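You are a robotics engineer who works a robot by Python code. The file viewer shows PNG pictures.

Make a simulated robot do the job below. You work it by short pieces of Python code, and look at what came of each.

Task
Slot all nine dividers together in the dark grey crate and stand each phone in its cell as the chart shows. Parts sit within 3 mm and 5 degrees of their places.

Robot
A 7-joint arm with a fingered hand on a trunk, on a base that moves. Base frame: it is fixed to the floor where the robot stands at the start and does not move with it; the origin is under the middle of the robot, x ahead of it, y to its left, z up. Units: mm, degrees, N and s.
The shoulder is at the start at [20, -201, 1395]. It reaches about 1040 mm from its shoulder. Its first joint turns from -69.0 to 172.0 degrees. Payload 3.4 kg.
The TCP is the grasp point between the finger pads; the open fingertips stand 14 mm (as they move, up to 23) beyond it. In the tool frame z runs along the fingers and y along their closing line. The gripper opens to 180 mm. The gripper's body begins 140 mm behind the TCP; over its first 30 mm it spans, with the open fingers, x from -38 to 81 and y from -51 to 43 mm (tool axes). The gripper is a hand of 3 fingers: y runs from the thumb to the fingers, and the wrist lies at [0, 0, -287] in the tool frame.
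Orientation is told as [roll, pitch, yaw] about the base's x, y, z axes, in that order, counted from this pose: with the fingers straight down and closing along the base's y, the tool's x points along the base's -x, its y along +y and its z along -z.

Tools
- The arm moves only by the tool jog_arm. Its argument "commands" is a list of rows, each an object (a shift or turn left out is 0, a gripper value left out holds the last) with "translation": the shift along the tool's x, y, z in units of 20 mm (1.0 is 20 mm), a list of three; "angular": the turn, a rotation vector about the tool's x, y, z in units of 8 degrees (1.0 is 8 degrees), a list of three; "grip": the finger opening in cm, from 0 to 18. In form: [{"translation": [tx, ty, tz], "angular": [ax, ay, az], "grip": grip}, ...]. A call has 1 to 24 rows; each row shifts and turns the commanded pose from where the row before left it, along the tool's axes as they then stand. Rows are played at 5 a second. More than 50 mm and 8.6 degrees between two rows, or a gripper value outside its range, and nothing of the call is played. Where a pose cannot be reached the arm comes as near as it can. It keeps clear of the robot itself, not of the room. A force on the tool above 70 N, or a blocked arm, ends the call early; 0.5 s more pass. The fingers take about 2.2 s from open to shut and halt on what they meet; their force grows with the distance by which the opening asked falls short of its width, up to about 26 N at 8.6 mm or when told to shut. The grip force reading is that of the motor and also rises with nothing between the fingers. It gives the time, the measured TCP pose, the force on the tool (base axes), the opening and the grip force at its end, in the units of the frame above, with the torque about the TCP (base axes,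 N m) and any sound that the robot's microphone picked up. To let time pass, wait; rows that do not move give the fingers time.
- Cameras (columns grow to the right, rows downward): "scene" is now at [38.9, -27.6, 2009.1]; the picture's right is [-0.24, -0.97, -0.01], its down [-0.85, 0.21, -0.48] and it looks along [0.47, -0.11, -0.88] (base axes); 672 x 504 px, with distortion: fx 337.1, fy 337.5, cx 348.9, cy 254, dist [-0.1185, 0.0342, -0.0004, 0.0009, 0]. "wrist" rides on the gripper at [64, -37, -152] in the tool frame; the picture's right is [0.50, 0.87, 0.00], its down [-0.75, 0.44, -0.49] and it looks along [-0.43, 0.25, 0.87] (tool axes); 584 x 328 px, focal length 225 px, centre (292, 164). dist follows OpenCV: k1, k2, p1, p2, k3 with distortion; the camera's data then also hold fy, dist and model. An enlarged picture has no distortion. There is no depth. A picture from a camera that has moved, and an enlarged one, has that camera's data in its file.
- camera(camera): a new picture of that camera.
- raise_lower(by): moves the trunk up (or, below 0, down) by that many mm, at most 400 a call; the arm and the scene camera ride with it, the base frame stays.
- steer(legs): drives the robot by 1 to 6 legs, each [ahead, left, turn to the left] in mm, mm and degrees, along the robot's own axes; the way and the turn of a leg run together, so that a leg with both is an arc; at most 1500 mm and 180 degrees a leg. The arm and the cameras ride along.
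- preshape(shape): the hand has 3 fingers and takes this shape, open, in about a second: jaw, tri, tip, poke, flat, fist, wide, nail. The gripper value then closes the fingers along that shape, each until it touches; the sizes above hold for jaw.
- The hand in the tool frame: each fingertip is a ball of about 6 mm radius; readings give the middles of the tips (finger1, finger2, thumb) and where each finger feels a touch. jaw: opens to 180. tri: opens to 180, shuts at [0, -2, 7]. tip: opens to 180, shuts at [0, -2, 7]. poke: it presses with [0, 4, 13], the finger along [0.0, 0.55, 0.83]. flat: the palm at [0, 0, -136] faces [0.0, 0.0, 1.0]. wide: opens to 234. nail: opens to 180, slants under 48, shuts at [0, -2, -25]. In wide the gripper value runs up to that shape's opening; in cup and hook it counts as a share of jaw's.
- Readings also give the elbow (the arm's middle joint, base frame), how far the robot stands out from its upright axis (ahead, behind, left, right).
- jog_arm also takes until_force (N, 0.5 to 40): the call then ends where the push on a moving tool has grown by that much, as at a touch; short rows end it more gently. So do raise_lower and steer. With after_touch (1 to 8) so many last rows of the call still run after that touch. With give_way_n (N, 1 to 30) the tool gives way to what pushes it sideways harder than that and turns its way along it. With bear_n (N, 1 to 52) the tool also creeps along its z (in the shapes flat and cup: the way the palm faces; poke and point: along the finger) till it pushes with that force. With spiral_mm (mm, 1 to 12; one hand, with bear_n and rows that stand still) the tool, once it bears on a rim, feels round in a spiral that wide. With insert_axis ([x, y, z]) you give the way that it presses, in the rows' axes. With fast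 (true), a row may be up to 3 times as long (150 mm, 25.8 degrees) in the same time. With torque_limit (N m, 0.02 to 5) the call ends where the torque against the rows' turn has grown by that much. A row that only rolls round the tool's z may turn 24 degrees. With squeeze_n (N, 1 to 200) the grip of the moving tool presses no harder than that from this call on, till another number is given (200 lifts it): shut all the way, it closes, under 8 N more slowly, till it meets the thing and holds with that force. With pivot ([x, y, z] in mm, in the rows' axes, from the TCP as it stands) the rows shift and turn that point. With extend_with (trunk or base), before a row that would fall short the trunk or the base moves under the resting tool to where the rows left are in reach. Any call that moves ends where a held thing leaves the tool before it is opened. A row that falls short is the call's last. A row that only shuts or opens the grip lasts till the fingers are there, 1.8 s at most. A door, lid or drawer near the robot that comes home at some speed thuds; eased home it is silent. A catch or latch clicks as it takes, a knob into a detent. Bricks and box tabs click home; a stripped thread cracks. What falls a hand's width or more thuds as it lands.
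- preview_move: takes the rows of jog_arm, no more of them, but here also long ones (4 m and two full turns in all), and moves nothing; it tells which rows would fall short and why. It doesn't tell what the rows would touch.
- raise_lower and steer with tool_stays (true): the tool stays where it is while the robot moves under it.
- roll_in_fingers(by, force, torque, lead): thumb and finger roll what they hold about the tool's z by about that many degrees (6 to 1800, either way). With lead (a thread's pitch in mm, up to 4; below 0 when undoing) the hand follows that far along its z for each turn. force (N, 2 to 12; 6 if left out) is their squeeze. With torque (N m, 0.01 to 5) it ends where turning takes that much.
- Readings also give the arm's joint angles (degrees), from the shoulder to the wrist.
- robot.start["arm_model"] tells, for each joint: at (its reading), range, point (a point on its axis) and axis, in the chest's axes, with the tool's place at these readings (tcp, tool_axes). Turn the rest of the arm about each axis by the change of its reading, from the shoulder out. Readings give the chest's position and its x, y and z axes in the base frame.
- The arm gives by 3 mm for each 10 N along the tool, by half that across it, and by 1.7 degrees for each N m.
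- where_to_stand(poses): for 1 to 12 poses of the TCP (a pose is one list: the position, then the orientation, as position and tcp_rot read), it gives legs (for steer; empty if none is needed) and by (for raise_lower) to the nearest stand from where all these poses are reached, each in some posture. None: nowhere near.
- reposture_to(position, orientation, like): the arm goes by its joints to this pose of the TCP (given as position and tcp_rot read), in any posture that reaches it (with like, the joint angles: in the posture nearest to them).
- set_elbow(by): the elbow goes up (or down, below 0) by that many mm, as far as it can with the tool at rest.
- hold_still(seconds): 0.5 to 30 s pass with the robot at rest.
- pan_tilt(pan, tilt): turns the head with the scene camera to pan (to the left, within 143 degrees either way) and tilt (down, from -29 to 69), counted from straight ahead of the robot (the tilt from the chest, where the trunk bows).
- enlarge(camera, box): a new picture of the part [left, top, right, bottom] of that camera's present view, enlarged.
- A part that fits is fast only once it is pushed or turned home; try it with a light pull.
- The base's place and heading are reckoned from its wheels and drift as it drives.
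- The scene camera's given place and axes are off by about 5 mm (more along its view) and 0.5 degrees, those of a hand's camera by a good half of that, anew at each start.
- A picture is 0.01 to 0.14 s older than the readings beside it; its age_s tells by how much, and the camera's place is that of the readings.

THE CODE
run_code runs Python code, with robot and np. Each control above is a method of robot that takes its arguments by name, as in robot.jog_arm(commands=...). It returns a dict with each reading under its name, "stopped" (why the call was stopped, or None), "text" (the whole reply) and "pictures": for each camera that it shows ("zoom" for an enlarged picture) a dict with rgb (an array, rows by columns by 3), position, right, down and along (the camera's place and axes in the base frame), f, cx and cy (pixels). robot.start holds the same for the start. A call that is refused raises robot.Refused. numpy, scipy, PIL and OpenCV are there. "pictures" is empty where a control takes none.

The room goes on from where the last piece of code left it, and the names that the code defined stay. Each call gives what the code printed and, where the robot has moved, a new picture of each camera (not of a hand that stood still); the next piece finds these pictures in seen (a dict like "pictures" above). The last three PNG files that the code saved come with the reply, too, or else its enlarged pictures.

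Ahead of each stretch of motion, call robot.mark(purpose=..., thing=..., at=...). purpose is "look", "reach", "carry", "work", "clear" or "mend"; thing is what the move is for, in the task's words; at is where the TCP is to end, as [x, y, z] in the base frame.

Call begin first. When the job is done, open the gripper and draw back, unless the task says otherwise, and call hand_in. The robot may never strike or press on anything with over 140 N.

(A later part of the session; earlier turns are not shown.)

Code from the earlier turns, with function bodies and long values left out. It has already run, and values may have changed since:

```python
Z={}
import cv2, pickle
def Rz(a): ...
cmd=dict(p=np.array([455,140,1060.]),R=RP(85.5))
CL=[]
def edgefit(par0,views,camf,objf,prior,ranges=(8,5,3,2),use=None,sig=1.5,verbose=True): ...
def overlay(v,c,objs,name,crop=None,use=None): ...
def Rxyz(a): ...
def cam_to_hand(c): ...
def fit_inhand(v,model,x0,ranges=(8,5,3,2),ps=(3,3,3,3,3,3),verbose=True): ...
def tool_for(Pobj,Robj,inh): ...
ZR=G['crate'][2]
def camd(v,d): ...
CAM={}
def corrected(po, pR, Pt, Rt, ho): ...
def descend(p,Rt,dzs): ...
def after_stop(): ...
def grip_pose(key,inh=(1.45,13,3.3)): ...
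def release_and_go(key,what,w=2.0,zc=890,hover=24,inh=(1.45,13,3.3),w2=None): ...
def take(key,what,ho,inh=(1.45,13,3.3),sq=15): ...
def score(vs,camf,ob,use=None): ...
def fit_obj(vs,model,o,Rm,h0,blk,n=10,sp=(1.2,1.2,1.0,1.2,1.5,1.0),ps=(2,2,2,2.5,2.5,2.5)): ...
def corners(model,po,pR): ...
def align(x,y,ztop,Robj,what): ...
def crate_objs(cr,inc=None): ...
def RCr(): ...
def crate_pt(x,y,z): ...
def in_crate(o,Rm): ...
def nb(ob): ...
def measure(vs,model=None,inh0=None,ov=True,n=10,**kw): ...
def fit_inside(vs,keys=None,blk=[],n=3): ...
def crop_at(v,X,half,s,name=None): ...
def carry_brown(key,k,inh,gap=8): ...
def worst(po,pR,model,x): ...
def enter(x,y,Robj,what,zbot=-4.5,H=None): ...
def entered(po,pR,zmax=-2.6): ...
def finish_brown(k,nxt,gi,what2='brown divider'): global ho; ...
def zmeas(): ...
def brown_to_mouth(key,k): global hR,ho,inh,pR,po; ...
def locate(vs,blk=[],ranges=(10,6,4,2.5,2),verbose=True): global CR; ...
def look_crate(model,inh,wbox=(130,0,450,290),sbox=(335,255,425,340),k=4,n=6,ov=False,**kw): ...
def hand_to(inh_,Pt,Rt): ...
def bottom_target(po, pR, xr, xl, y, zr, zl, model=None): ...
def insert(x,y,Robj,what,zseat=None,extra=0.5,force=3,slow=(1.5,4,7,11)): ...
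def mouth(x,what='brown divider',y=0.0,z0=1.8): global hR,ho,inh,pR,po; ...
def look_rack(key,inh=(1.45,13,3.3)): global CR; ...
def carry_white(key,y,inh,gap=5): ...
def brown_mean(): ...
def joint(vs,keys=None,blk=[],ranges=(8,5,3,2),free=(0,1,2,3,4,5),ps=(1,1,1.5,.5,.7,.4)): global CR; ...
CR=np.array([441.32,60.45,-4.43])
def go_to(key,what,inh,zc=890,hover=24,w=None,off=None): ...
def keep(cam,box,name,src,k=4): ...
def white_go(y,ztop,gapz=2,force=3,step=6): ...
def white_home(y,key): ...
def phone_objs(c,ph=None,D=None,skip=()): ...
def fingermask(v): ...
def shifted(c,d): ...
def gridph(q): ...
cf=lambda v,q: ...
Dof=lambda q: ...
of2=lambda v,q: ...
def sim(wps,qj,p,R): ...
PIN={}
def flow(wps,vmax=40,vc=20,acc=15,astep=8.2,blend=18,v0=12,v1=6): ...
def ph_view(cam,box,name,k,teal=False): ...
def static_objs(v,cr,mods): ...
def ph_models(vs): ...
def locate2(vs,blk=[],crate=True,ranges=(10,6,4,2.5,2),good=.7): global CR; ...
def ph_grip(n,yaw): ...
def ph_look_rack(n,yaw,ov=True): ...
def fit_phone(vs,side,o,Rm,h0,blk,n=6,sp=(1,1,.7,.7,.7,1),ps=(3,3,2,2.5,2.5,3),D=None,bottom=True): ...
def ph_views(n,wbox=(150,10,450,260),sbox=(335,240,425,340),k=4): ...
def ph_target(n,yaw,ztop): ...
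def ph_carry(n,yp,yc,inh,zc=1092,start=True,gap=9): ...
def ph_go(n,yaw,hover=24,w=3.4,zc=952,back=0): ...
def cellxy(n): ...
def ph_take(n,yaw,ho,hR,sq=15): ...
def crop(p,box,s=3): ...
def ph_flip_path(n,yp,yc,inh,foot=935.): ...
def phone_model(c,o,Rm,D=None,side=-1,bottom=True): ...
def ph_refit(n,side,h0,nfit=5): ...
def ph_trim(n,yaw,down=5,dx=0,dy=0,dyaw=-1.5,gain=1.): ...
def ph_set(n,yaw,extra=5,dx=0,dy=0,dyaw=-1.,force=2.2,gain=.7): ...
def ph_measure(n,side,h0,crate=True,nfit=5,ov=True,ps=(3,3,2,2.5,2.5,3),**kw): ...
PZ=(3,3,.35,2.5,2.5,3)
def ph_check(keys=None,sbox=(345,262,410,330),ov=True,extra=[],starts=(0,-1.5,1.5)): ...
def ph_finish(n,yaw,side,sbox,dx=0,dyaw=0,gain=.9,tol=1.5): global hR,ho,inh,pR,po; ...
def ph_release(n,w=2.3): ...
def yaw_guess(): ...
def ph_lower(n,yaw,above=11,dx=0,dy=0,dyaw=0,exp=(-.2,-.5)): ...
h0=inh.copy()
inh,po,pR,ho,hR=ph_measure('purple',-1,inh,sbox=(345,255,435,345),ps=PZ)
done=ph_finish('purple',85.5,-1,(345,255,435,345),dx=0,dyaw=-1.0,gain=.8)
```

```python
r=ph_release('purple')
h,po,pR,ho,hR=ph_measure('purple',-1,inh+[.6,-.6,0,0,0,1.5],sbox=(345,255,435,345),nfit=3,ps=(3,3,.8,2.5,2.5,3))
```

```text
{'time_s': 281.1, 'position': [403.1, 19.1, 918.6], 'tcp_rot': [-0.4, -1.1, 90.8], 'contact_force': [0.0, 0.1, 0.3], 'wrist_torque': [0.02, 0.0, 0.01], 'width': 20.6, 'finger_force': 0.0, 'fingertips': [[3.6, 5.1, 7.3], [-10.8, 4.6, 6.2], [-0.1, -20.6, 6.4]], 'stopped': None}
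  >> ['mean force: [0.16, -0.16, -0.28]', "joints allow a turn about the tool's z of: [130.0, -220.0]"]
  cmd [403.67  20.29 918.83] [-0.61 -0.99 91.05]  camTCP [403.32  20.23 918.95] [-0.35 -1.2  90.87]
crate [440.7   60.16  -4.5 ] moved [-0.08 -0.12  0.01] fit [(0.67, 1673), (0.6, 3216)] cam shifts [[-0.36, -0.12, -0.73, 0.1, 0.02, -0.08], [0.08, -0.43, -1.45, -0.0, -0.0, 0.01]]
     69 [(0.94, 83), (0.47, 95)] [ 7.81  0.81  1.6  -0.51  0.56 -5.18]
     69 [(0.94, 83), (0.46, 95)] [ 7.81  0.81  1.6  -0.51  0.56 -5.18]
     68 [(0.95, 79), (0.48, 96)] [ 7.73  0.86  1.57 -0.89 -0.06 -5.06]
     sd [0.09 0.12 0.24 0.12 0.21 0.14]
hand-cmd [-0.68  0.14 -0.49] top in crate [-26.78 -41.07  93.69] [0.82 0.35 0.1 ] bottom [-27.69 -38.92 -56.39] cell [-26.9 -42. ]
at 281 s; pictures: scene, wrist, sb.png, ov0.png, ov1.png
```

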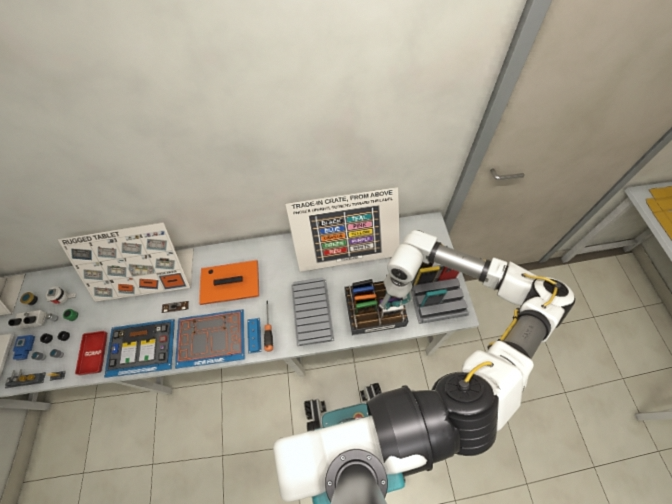

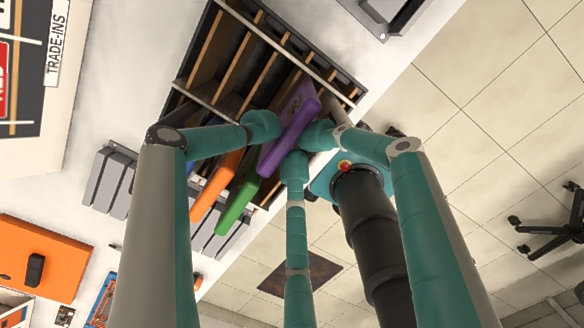

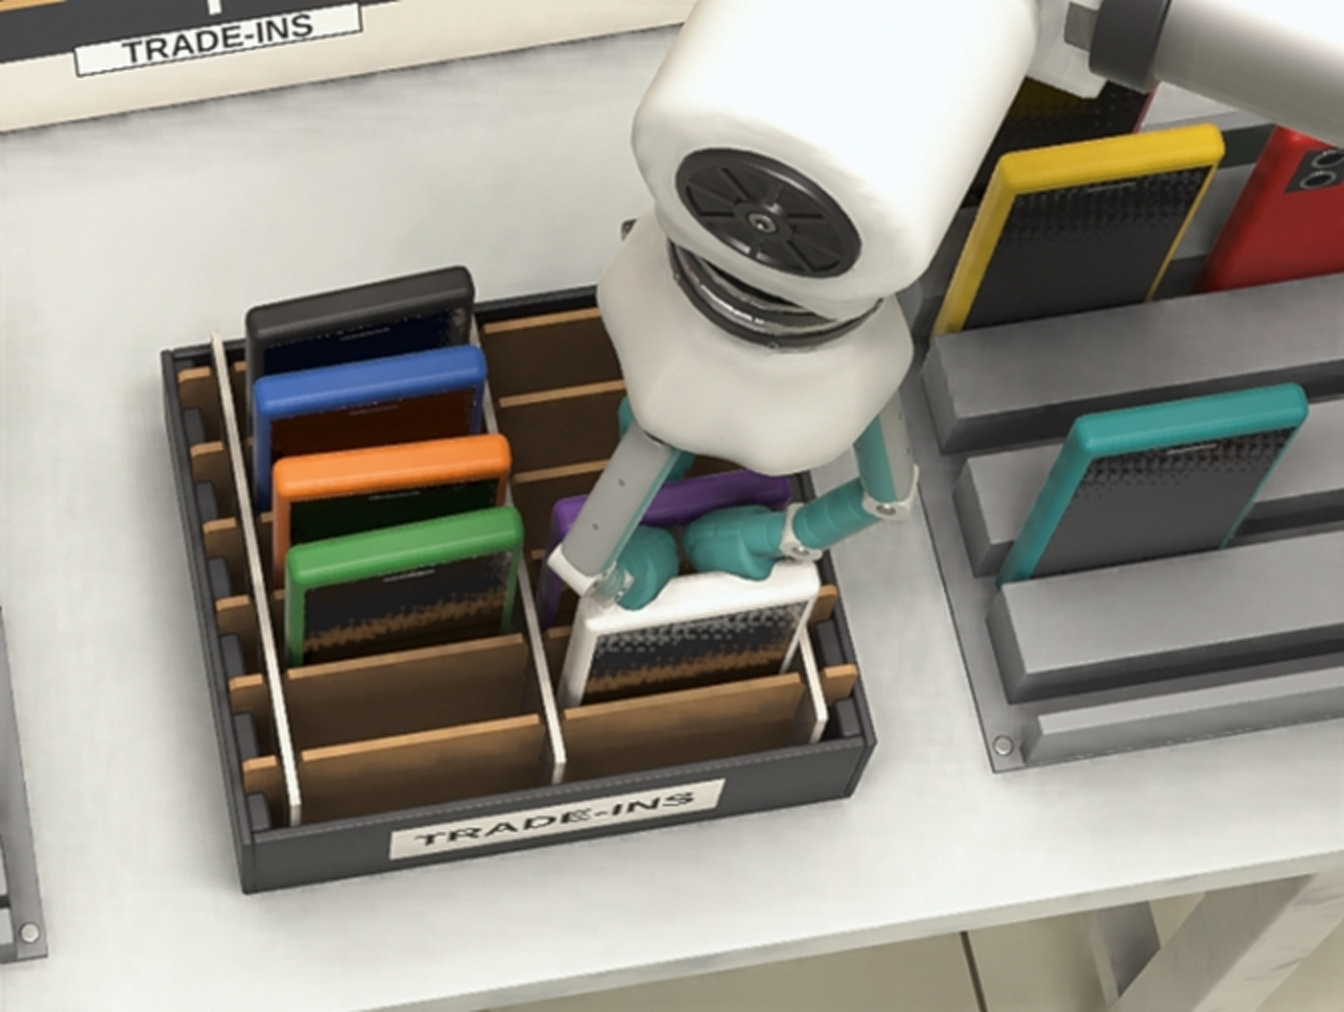

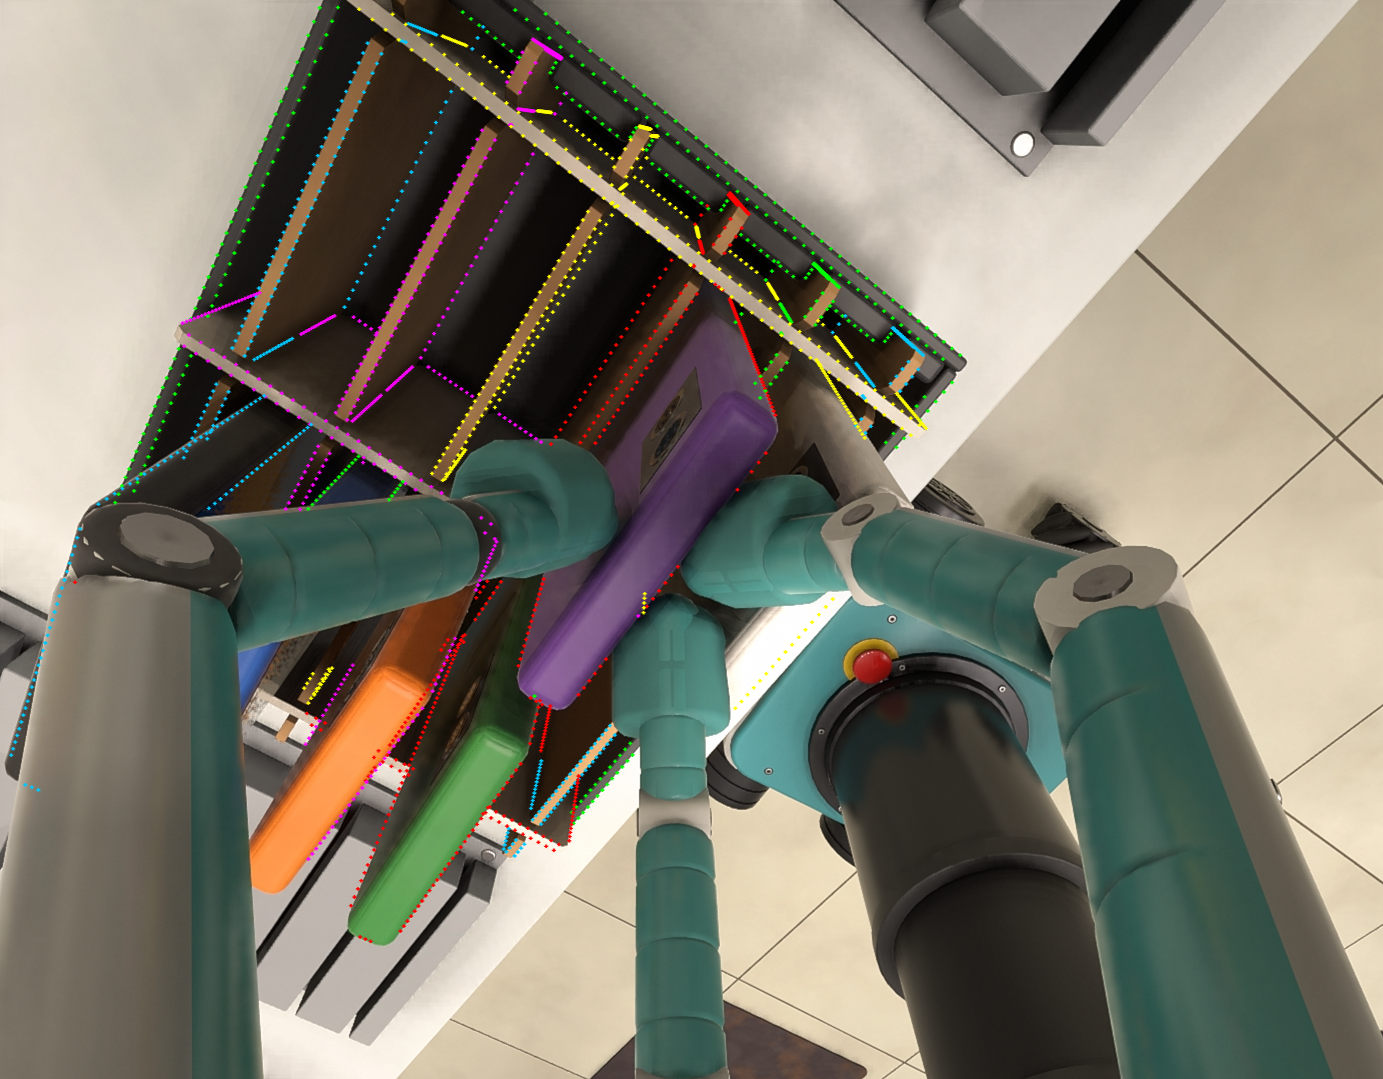

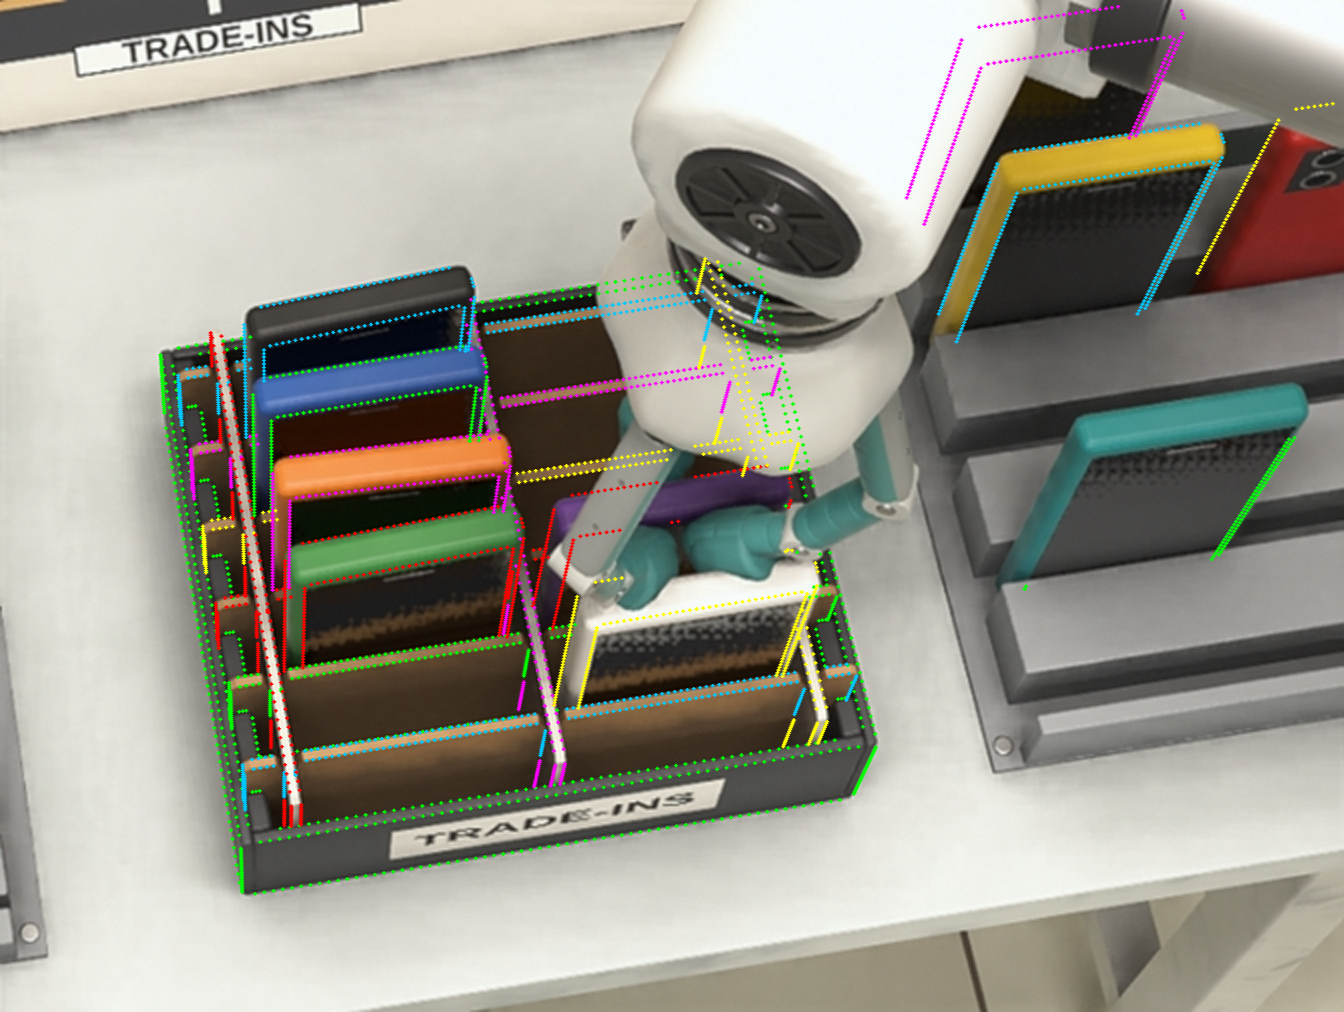

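```python
PIN['purple']=np.array([-26.8,-41.0,93.3,0,0,0.1])
r=ph_go('yellow',85.5,back=0)
ho,hR=ph_look_rack('yellow',85.5)
ph_check(sbox=(345,265,412,335))
```

```text
10 every row is in reach
{'time_s': 283.6, 'position': [482.4, -152.8, 939.1], 'tcp_rot': [0.2, -0.3, 85.5], 'contact_force': [-0.5, 0.8, 0.1], 'wrist_torque': [0.02, 0.0, -0.02], 'width': 33.9, 'finger_force': 0.1, 'fingertips': [[19.6, 12.3, 6.9], [-20.2, 10.8, 7.0], [-0.3, -22.3, 6.6]], 'stopped': None}
  >> ["joints allow a turn about the tool's z of: [150.0, -190.0]"]
  cmd [ 484.41 -150.26  940.  ] [ 0.    0.   85.56]  camTCP [ 483.76 -153.34  939.53] [ 0.18 -0.28 85.53]
crate [440.7   60.16  -4.5 ] moved [0. 0. 0.] fit [(0.77, 1687)] cam shifts [[-0.33, 2.77, 0.27, -0.05, 0.05, 0.08]]
hand-cmd [-1.19 -0.48 -0.22] to go [  1.19   0.78 -22.98] rot [-0.24 -0.21 -0.05]
crate [440.9   60.21  -4.52] moved [ 0.2   0.05 -0.02] fit [(0.67, 3132)] cam shifts [[-0.38, -0.39, -0.33, 0.02, -0.01, -0.01]]
blue off centre [1.06 1.3 ] yaw 0.45 [(54, np.float64(1.1)), (54, np.float64(1.1)), (46, np.float64(-0.6))]
black off centre [-1.78  0.04] yaw 3.41 [(56, np.float64(-1.8)), (45, np.float64(-0.6)), (45, np.float64(-0.6))]
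orange off centre [-1.36 -0.44] yaw -2.24 [(57, np.float64(-1.4)), (57, np.float64(-1.3)), (46, np.float64(-2.7))]
white off centre [-0.85 -0.58] yaw 0.27 [(77, np.float64(-0.9)), (77, np.float64(-0.8)), (74, np.float64(-1.8))]
green off centre [-0.65  0.26] yaw 2.03 [(69, np.float64(-0.6)), (69, np.float64(-0.7)), (65, np.float64(-1.9))]
purple off centre [2.02 1.34] yaw 0.13 [(45, np.float64(2.0)), (20, np.float64(1.0)), (10, np.float64(-1.6))]
at 284 s; pictures: scene, wrist, ov0.png, sc.png, ov1.png
```

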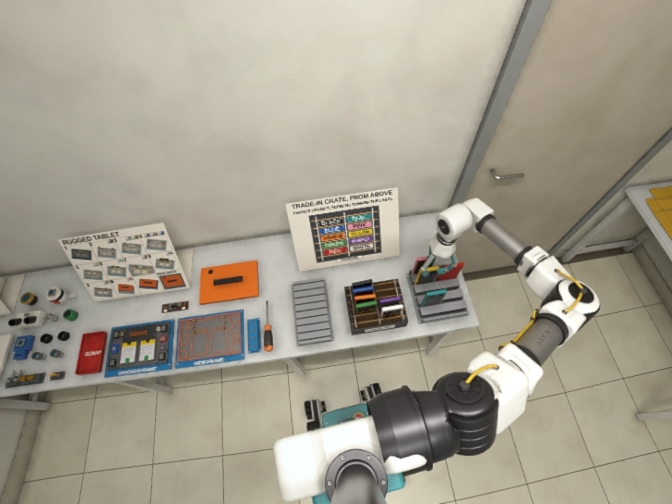

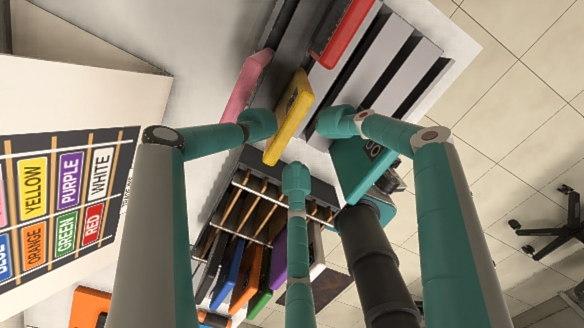

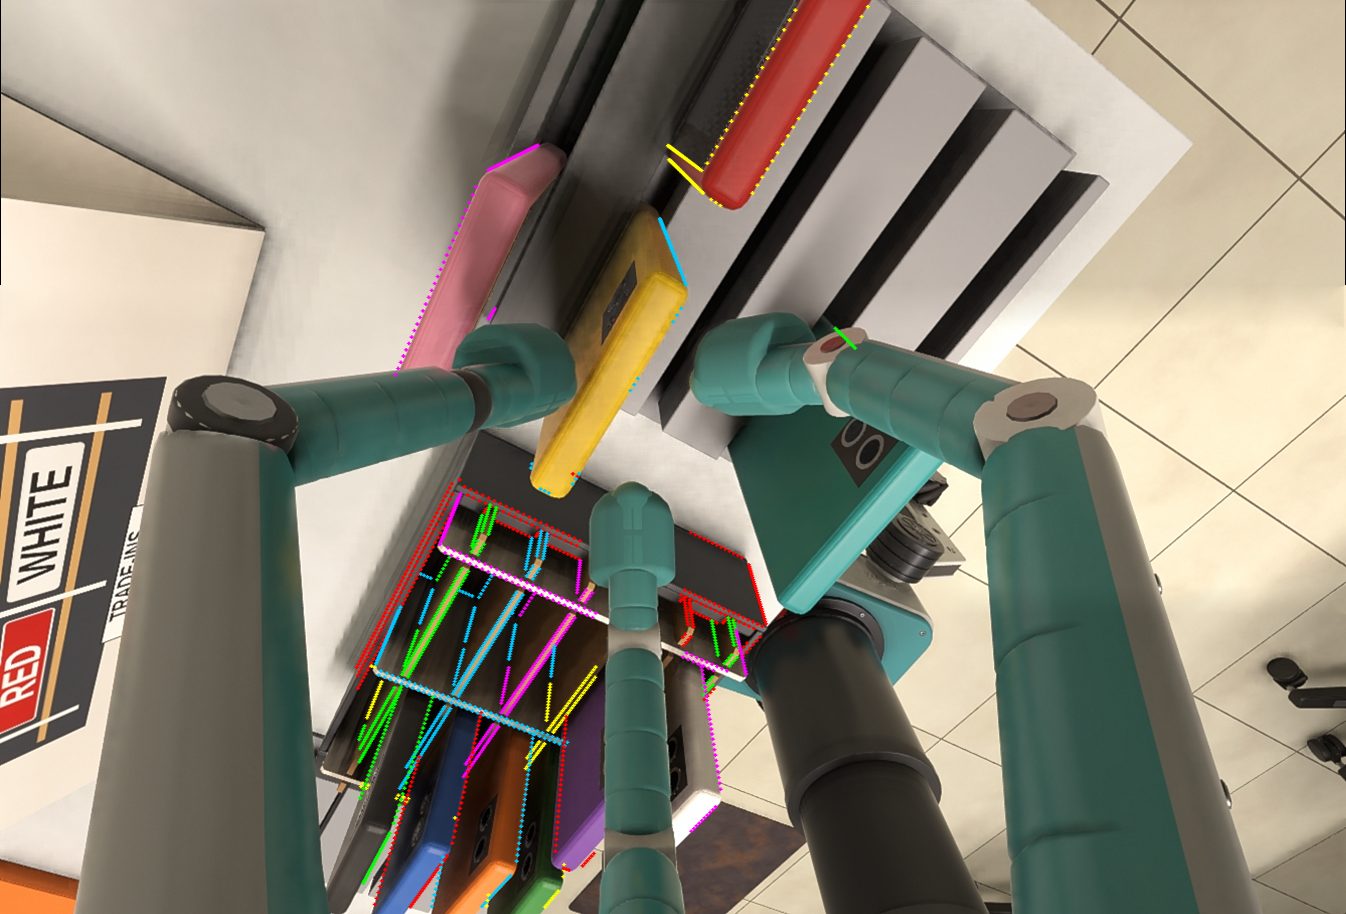

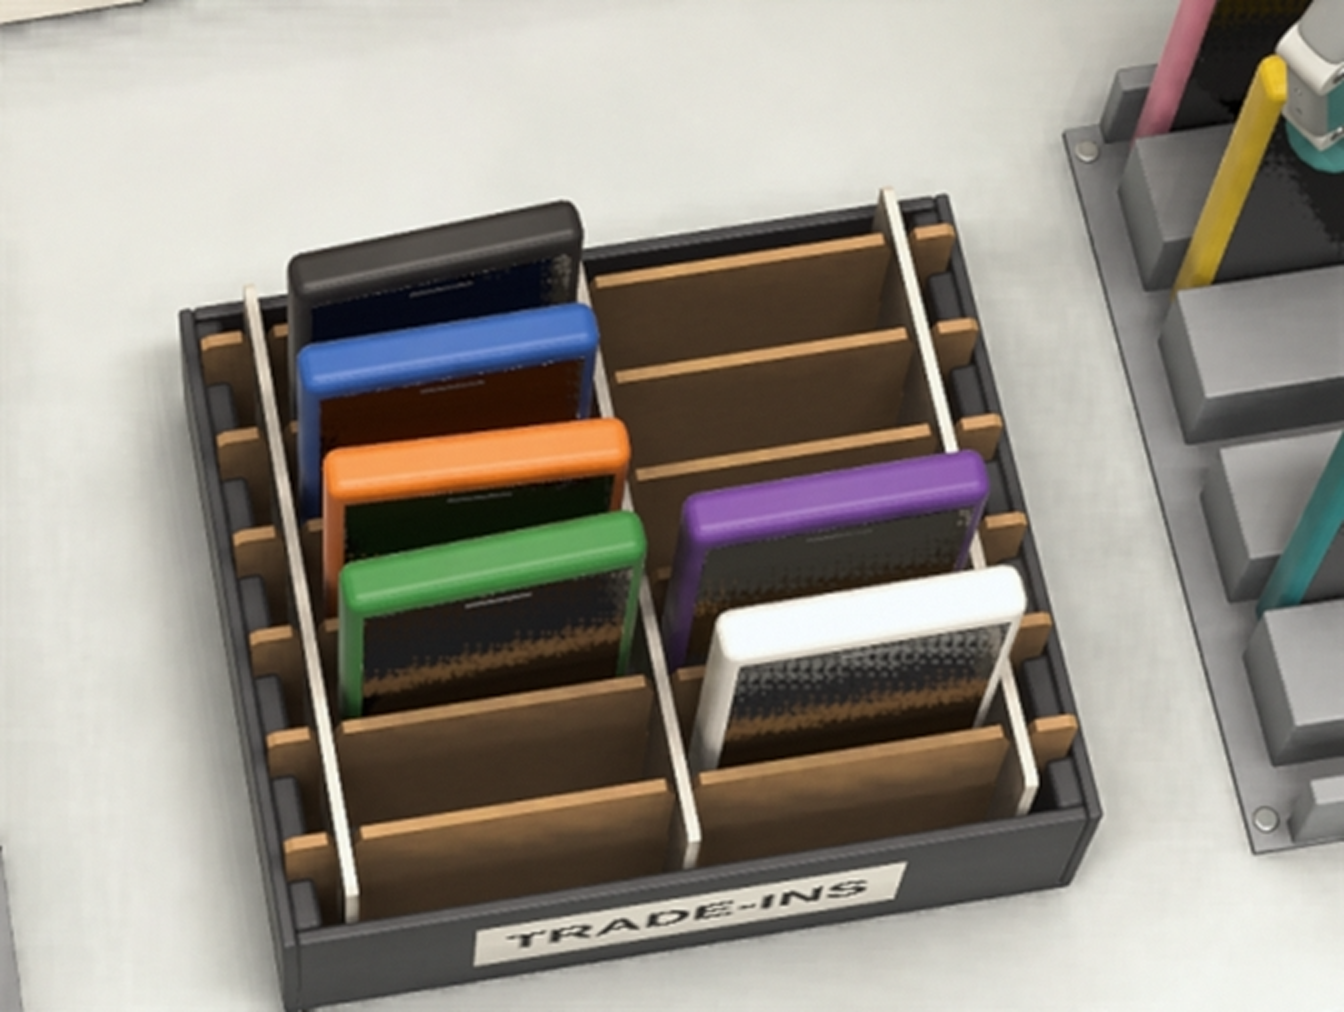

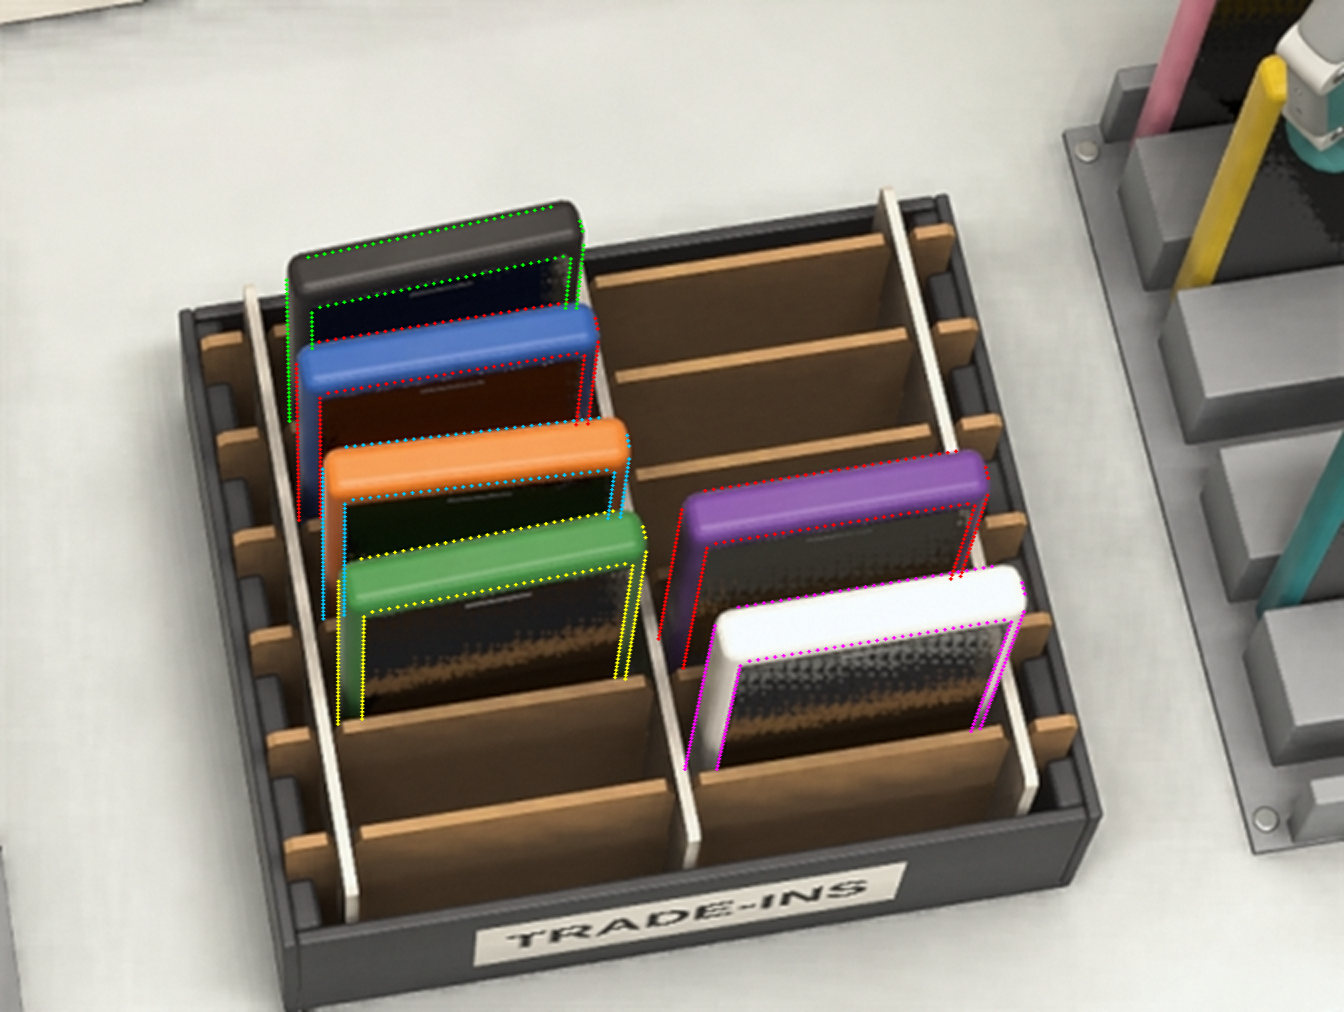

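```python
ph_view('wrist',[195,160,355,328],'wc',3,teal=True)
mods=locate2(['wc'],crate=False)
PIN['purple'][0]=-26.8
overlay('wc',CAM['wc'],static_objs('wc',CR,mods),'ov0')
```

```text
crate [440.9   60.21  -4.52] moved [0. 0. 0.] fit [(0.77, 1570)] cam shifts [[-0.22, 2.41, -1.01, 0.1, 0.18, -0.05]]
at 284 s; pictures: wc.png, ov0.png
```

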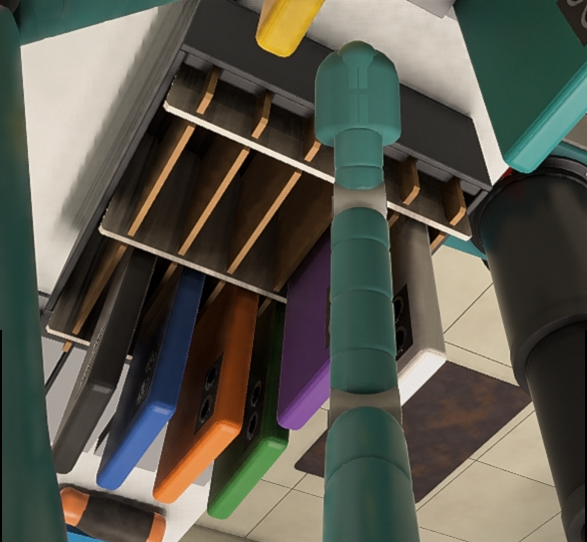

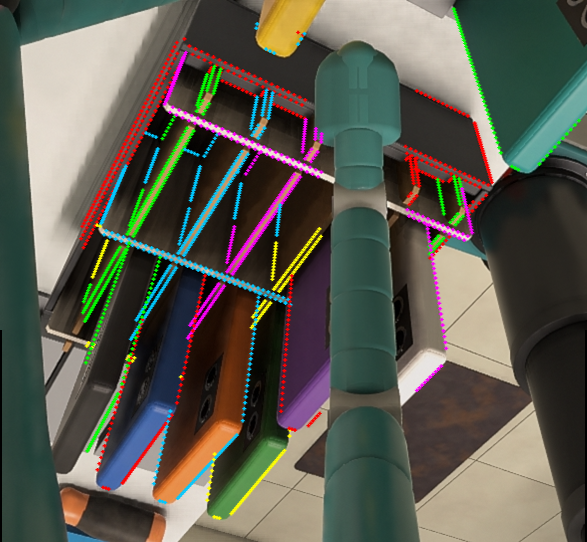

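```python
ph_view('wrist',[195,170,355,328],'wc',6,teal=True)
mods=locate2(['wc'],crate=False)
overlay('wc',CAM['wc'],static_objs('wc',CR,mods),'ov0')
def ph_fit(vs,keys,starts=(0,-1.5,1.5),sy=3):
    o=np.r_[CR[:2],ZR];Rc=RCr();mods=ph_models(vs);out={}
    for k in keys:
        rest={v:nb(crate_objs(CR))+nb([(mods[v][n],o+Rc@p[:3],Rc@Rxyz(p[3:])) for n,p in PIN.items() if n!=k]) for v in vs}
        of=lambda v,q:[(mods[v][k],o+Rc@[q['x'][0],q['x'][1],PIN[k][2]],Rc@Rz(q['x'][2]))]+rest[v];res=[]
        for s in starts:
            x00=PIN[k][[0,1,5]];x0=x00+[s,0,0]
            q,sd=edgefit(dict(x=x0),vs,lambda v,q:CAM[v],of,lambda q:(q['x']-x0)/[3,sy,.3*sy+.1],ranges=(6,4,2.5,2),verbose=False)
            res.append((sum(score([v],lambda v:CAM[v],of(v,q))[0] for v in vs),q['x']))
        res.sort(key=lambda t:-t[0]);x=res[0][1];out[k]=x
        print(k,'off centre',x[:2]-cellxy(k),'yaw',round(x[2],2),[(round(a),round(float(b[0]-cellxy(k)[0]),1)) for a,b in res])
    return out
_=ph_fit(['wc'],list(PIN),sy=.05)
```

```text
crate [440.9   60.21  -4.52] moved [0. 0. 0.] fit [(0.68, 1549)] cam shifts [[-0.39, 2.57, -0.79, 0.04, 0.15, -0.09]]
blue off centre [0.8  1.29] yaw 0.48 [(45, 0.8), (45, 0.8), (45, 0.8)]
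black off centre [-0.33  0.04] yaw 3.33 [(29, -0.3), (29, -0.3), (-1, -3.7)]
orange off centre [-1.54 -0.44] yaw -2.25 [(35, -1.5), (35, -1.5), (35, -1.5)]
white off centre [-0.58 -0.57] yaw 0.28 [(12, -0.6), (12, -0.6), (12, -0.6)]
green off centre [-0.75  0.26] yaw 2.08 [(21, -0.7), (21, -0.7), (21, -0.7)]
purple off centre [1.97 1.35] yaw 0.13 [(22, 2.0), (22, 2.0), (-5, -0.8)]
at 284 s; pictures: wc.png, ov0.png
```

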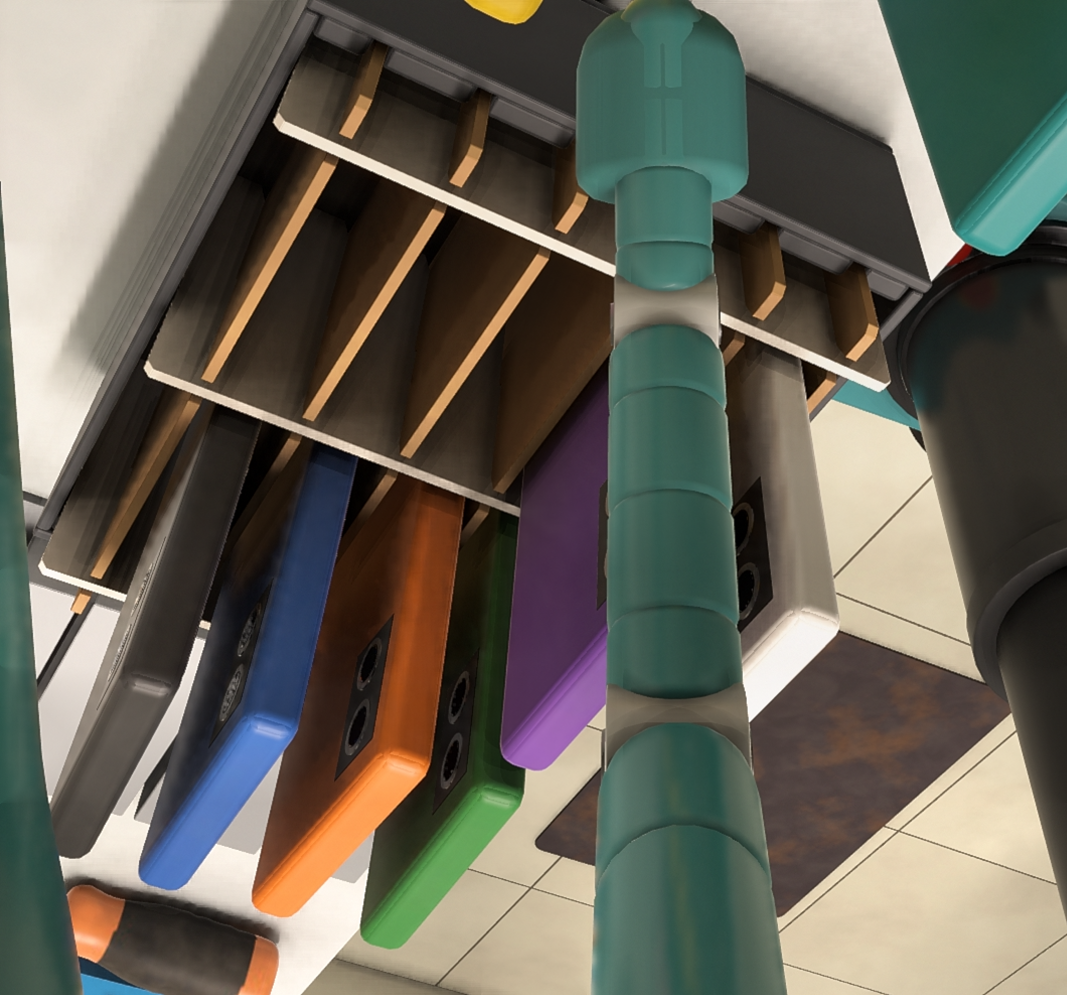

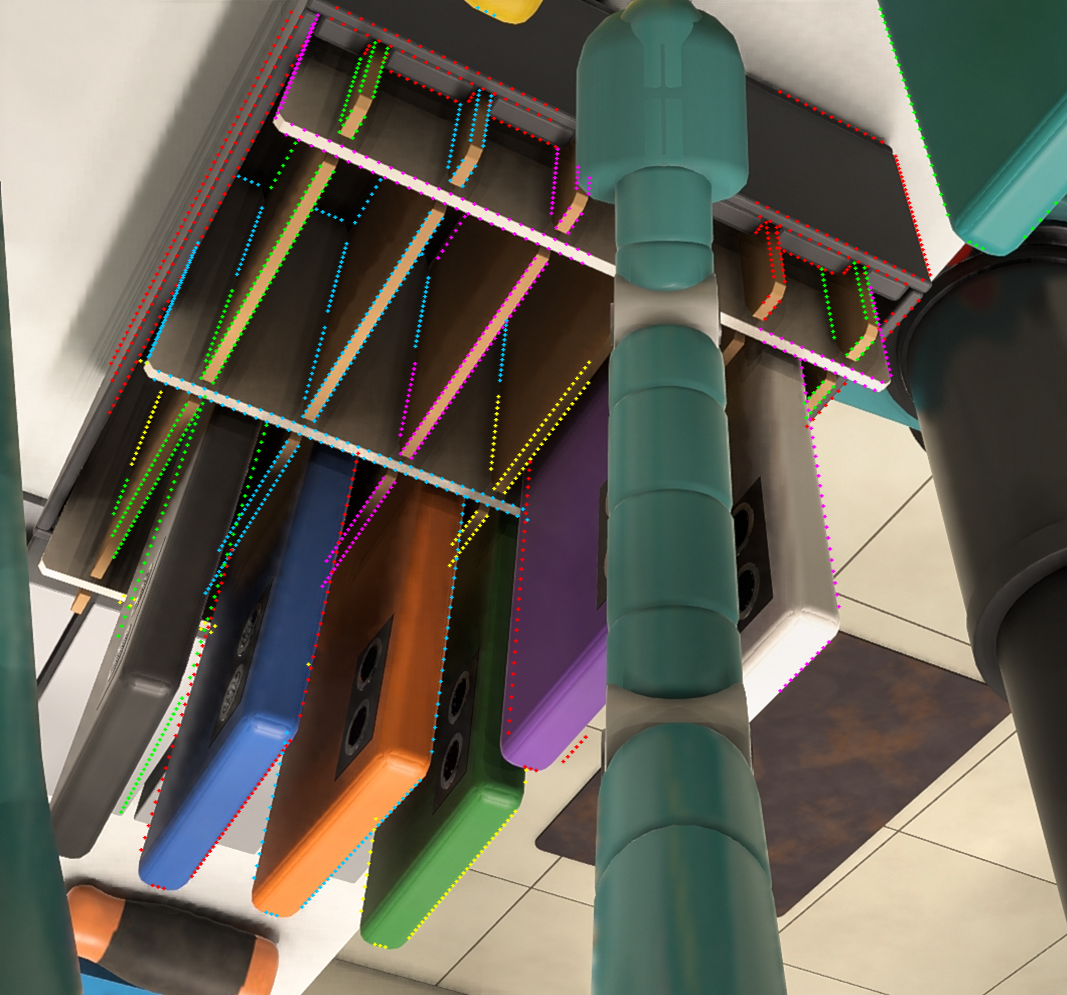

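```python
A=Z['sb']['rgb'].copy()
ph_view('scene',(345,255,435,345),'sd',2,teal=True)
B=Z['sd']['rgb']
ga=cv2.cvtColor(A,cv2.COLOR_RGB2GRAY).astype(np.float32);gb=cv2.cvtColor(B,cv2.COLOR_RGB2GRAY).astype(np.float32)
m=np.zeros(ga.shape,np.uint8);m[260:900,150:520]=1;m[720:900,520:880]=1
W=np.eye(2,3,dtype=np.float32);cc,W=cv2.findTransformECC(ga,gb,W,cv2.MOTION_TRANSLATION,(3,100,1e-6),m,5);print(cc,W)
B2=cv2.warpAffine(B,W,(B.shape[1],B.shape[0]),flags=cv2.INTER_LINEAR+cv2.WARP_INVERSE_MAP)
from PIL import Image
c=lambda I:cv2.resize(I[430:700,500:860],None,fx=2.5,fy=2.5,interpolation=cv2.INTER_CUBIC)
Image.fromarray(np.hstack([c(A),c(B2)])).save('cmp.png')
def purp(I):
    h=cv2.cvtColor(I,cv2.COLOR_RGB2HSV);return (h[...,0]>125)&(h[...,0]<150)&(h[...,1]>90)&(h[...,2]>45)
for x in (565,575,690,710,730,770):
    print(x,[np.where(purp(I)[430:560,x])[0][[0,-1]]+430 if purp(I)[430:560,x].any() else None for I in (A,B2)])
for y in (515,530,600,615):
    print('y',y,[np.where(purp(I)[y,520:600])[0][[0,-1]]+520 if purp(I)[y,520:600].any() else None for I in (A,B2)])
```

```text
0.9956015214647228 [[ 1.    0.   -1.91]
 [ 0.    1.    0.45]]
565 [array([500, 532]), array([493, 544])]
575 [array([499, 515]), array([492, 533])]
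690 [array([481, 515]), array([473, 513])]
710 [array([478, 510]), array([470, 511])]
730 [array([474, 502]), array([467, 508])]
770 [array([479, 500]), array([460, 501])]
y 515 [array([555, 575]), array([553, 599])]
y 530 [array([557, 566]), array([556, 594])]
y 600 [None, None]
y 615 [None, None]
at 284 s; pictures: sd.png, cmp.png
```

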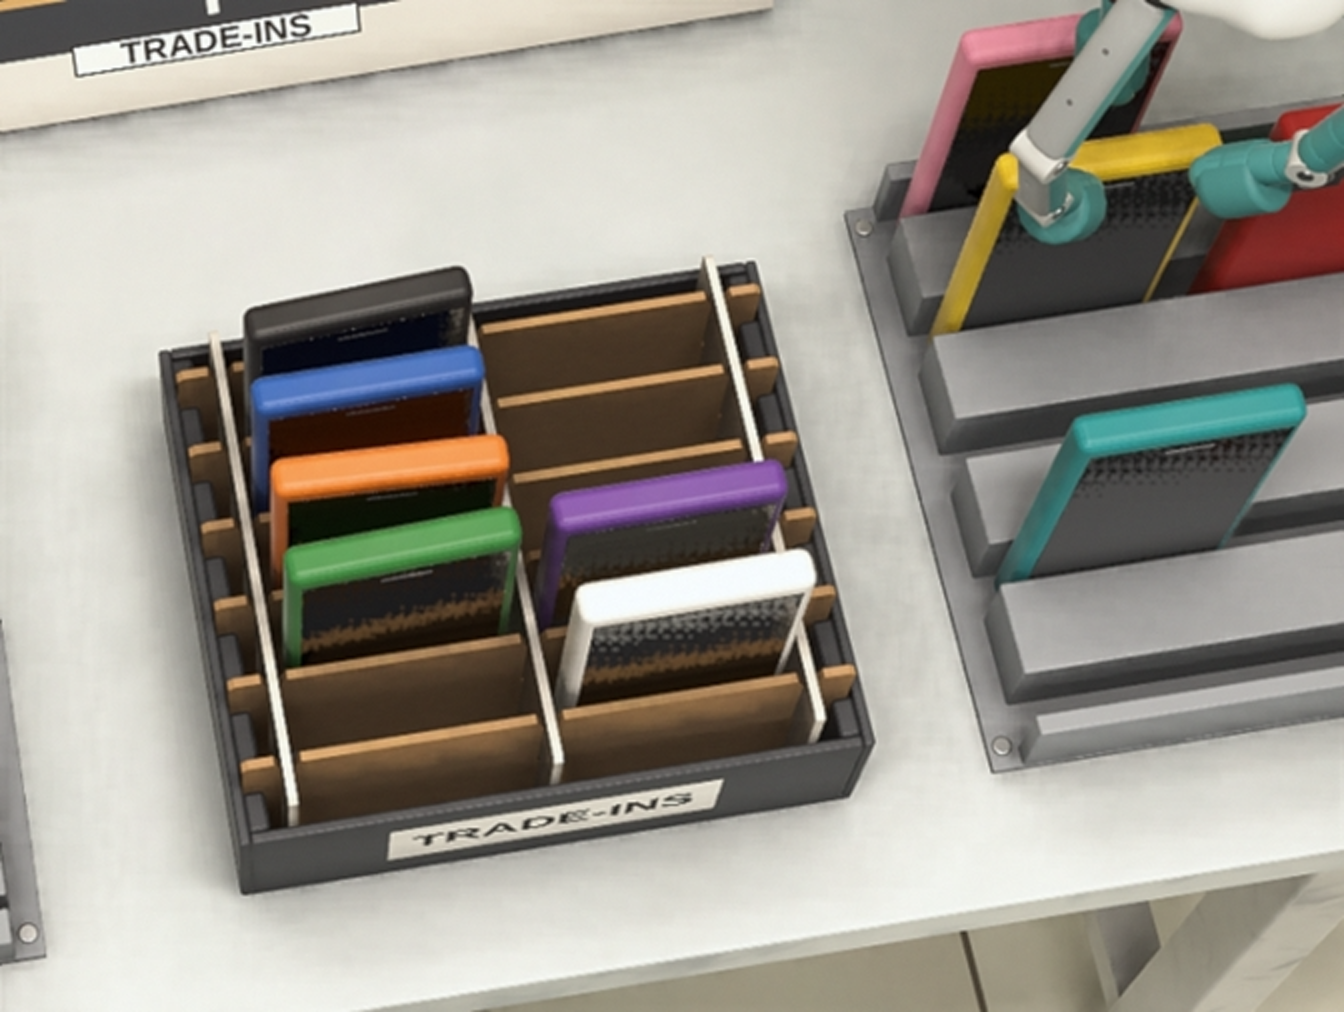

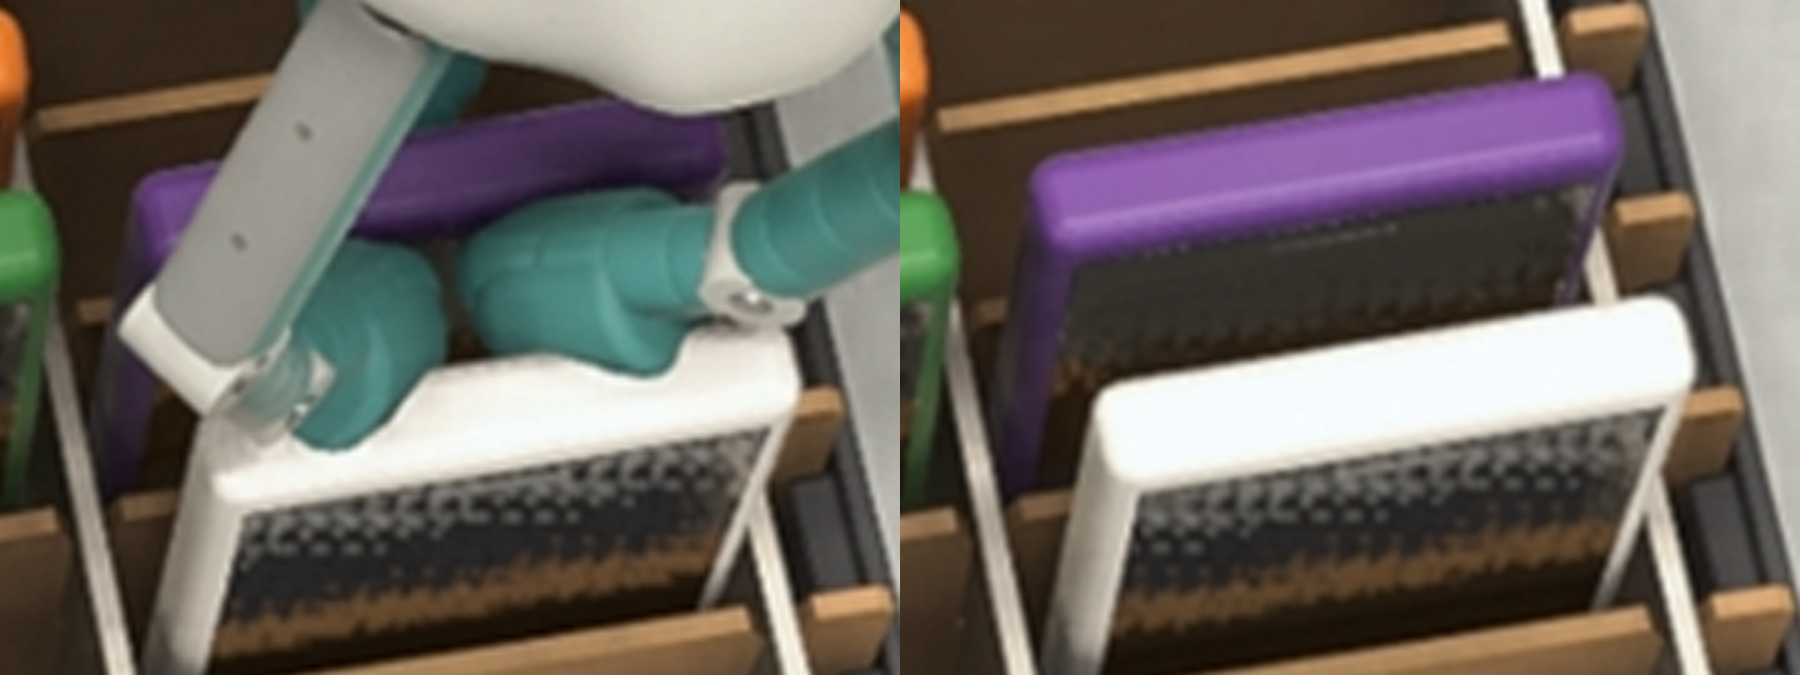

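```python
sv=dict(p=cmd['p'].copy(),R=cmd['R'].copy())
p0=np.array([403.67,20.29,918.83]);R0c=CL[-2][1]
g,Rg=ph_grip('yellow',85.5);g=g-[0,.3,.8]
cmd['p']=p0+[0,0,9];cmd['R']=R0c
ps=flow([(np.r_[p0[:2],952],R0c,20),(np.r_[g[:2],956],Rg,18),(g+[0,0,24],Rg)],blend=12,v0=9)
cmd['p'],cmd['R']=sv['p'],sv['R']
for p,_ in ps:print(p-p0)
Image.fromarray(cv2.resize(Z['wb']['rgb'][380:760,440:860],None,fx=3,fy=3,interpolation=cv2.INTER_CUBIC)).save('cmp.png')
```

```text
[ 0.1  -0.22 24.24]
[  6.41 -13.54  33.49]
[ 21.79 -46.02  34.25]
[ 38.88 -82.12  35.1 ]
[  55.96 -118.21   35.94]
[  71.77 -151.6    36.73]
[  79.97 -168.93   32.33]
[  80.74 -170.55   21.17]
at 284 s; pictures: cmp.png
```

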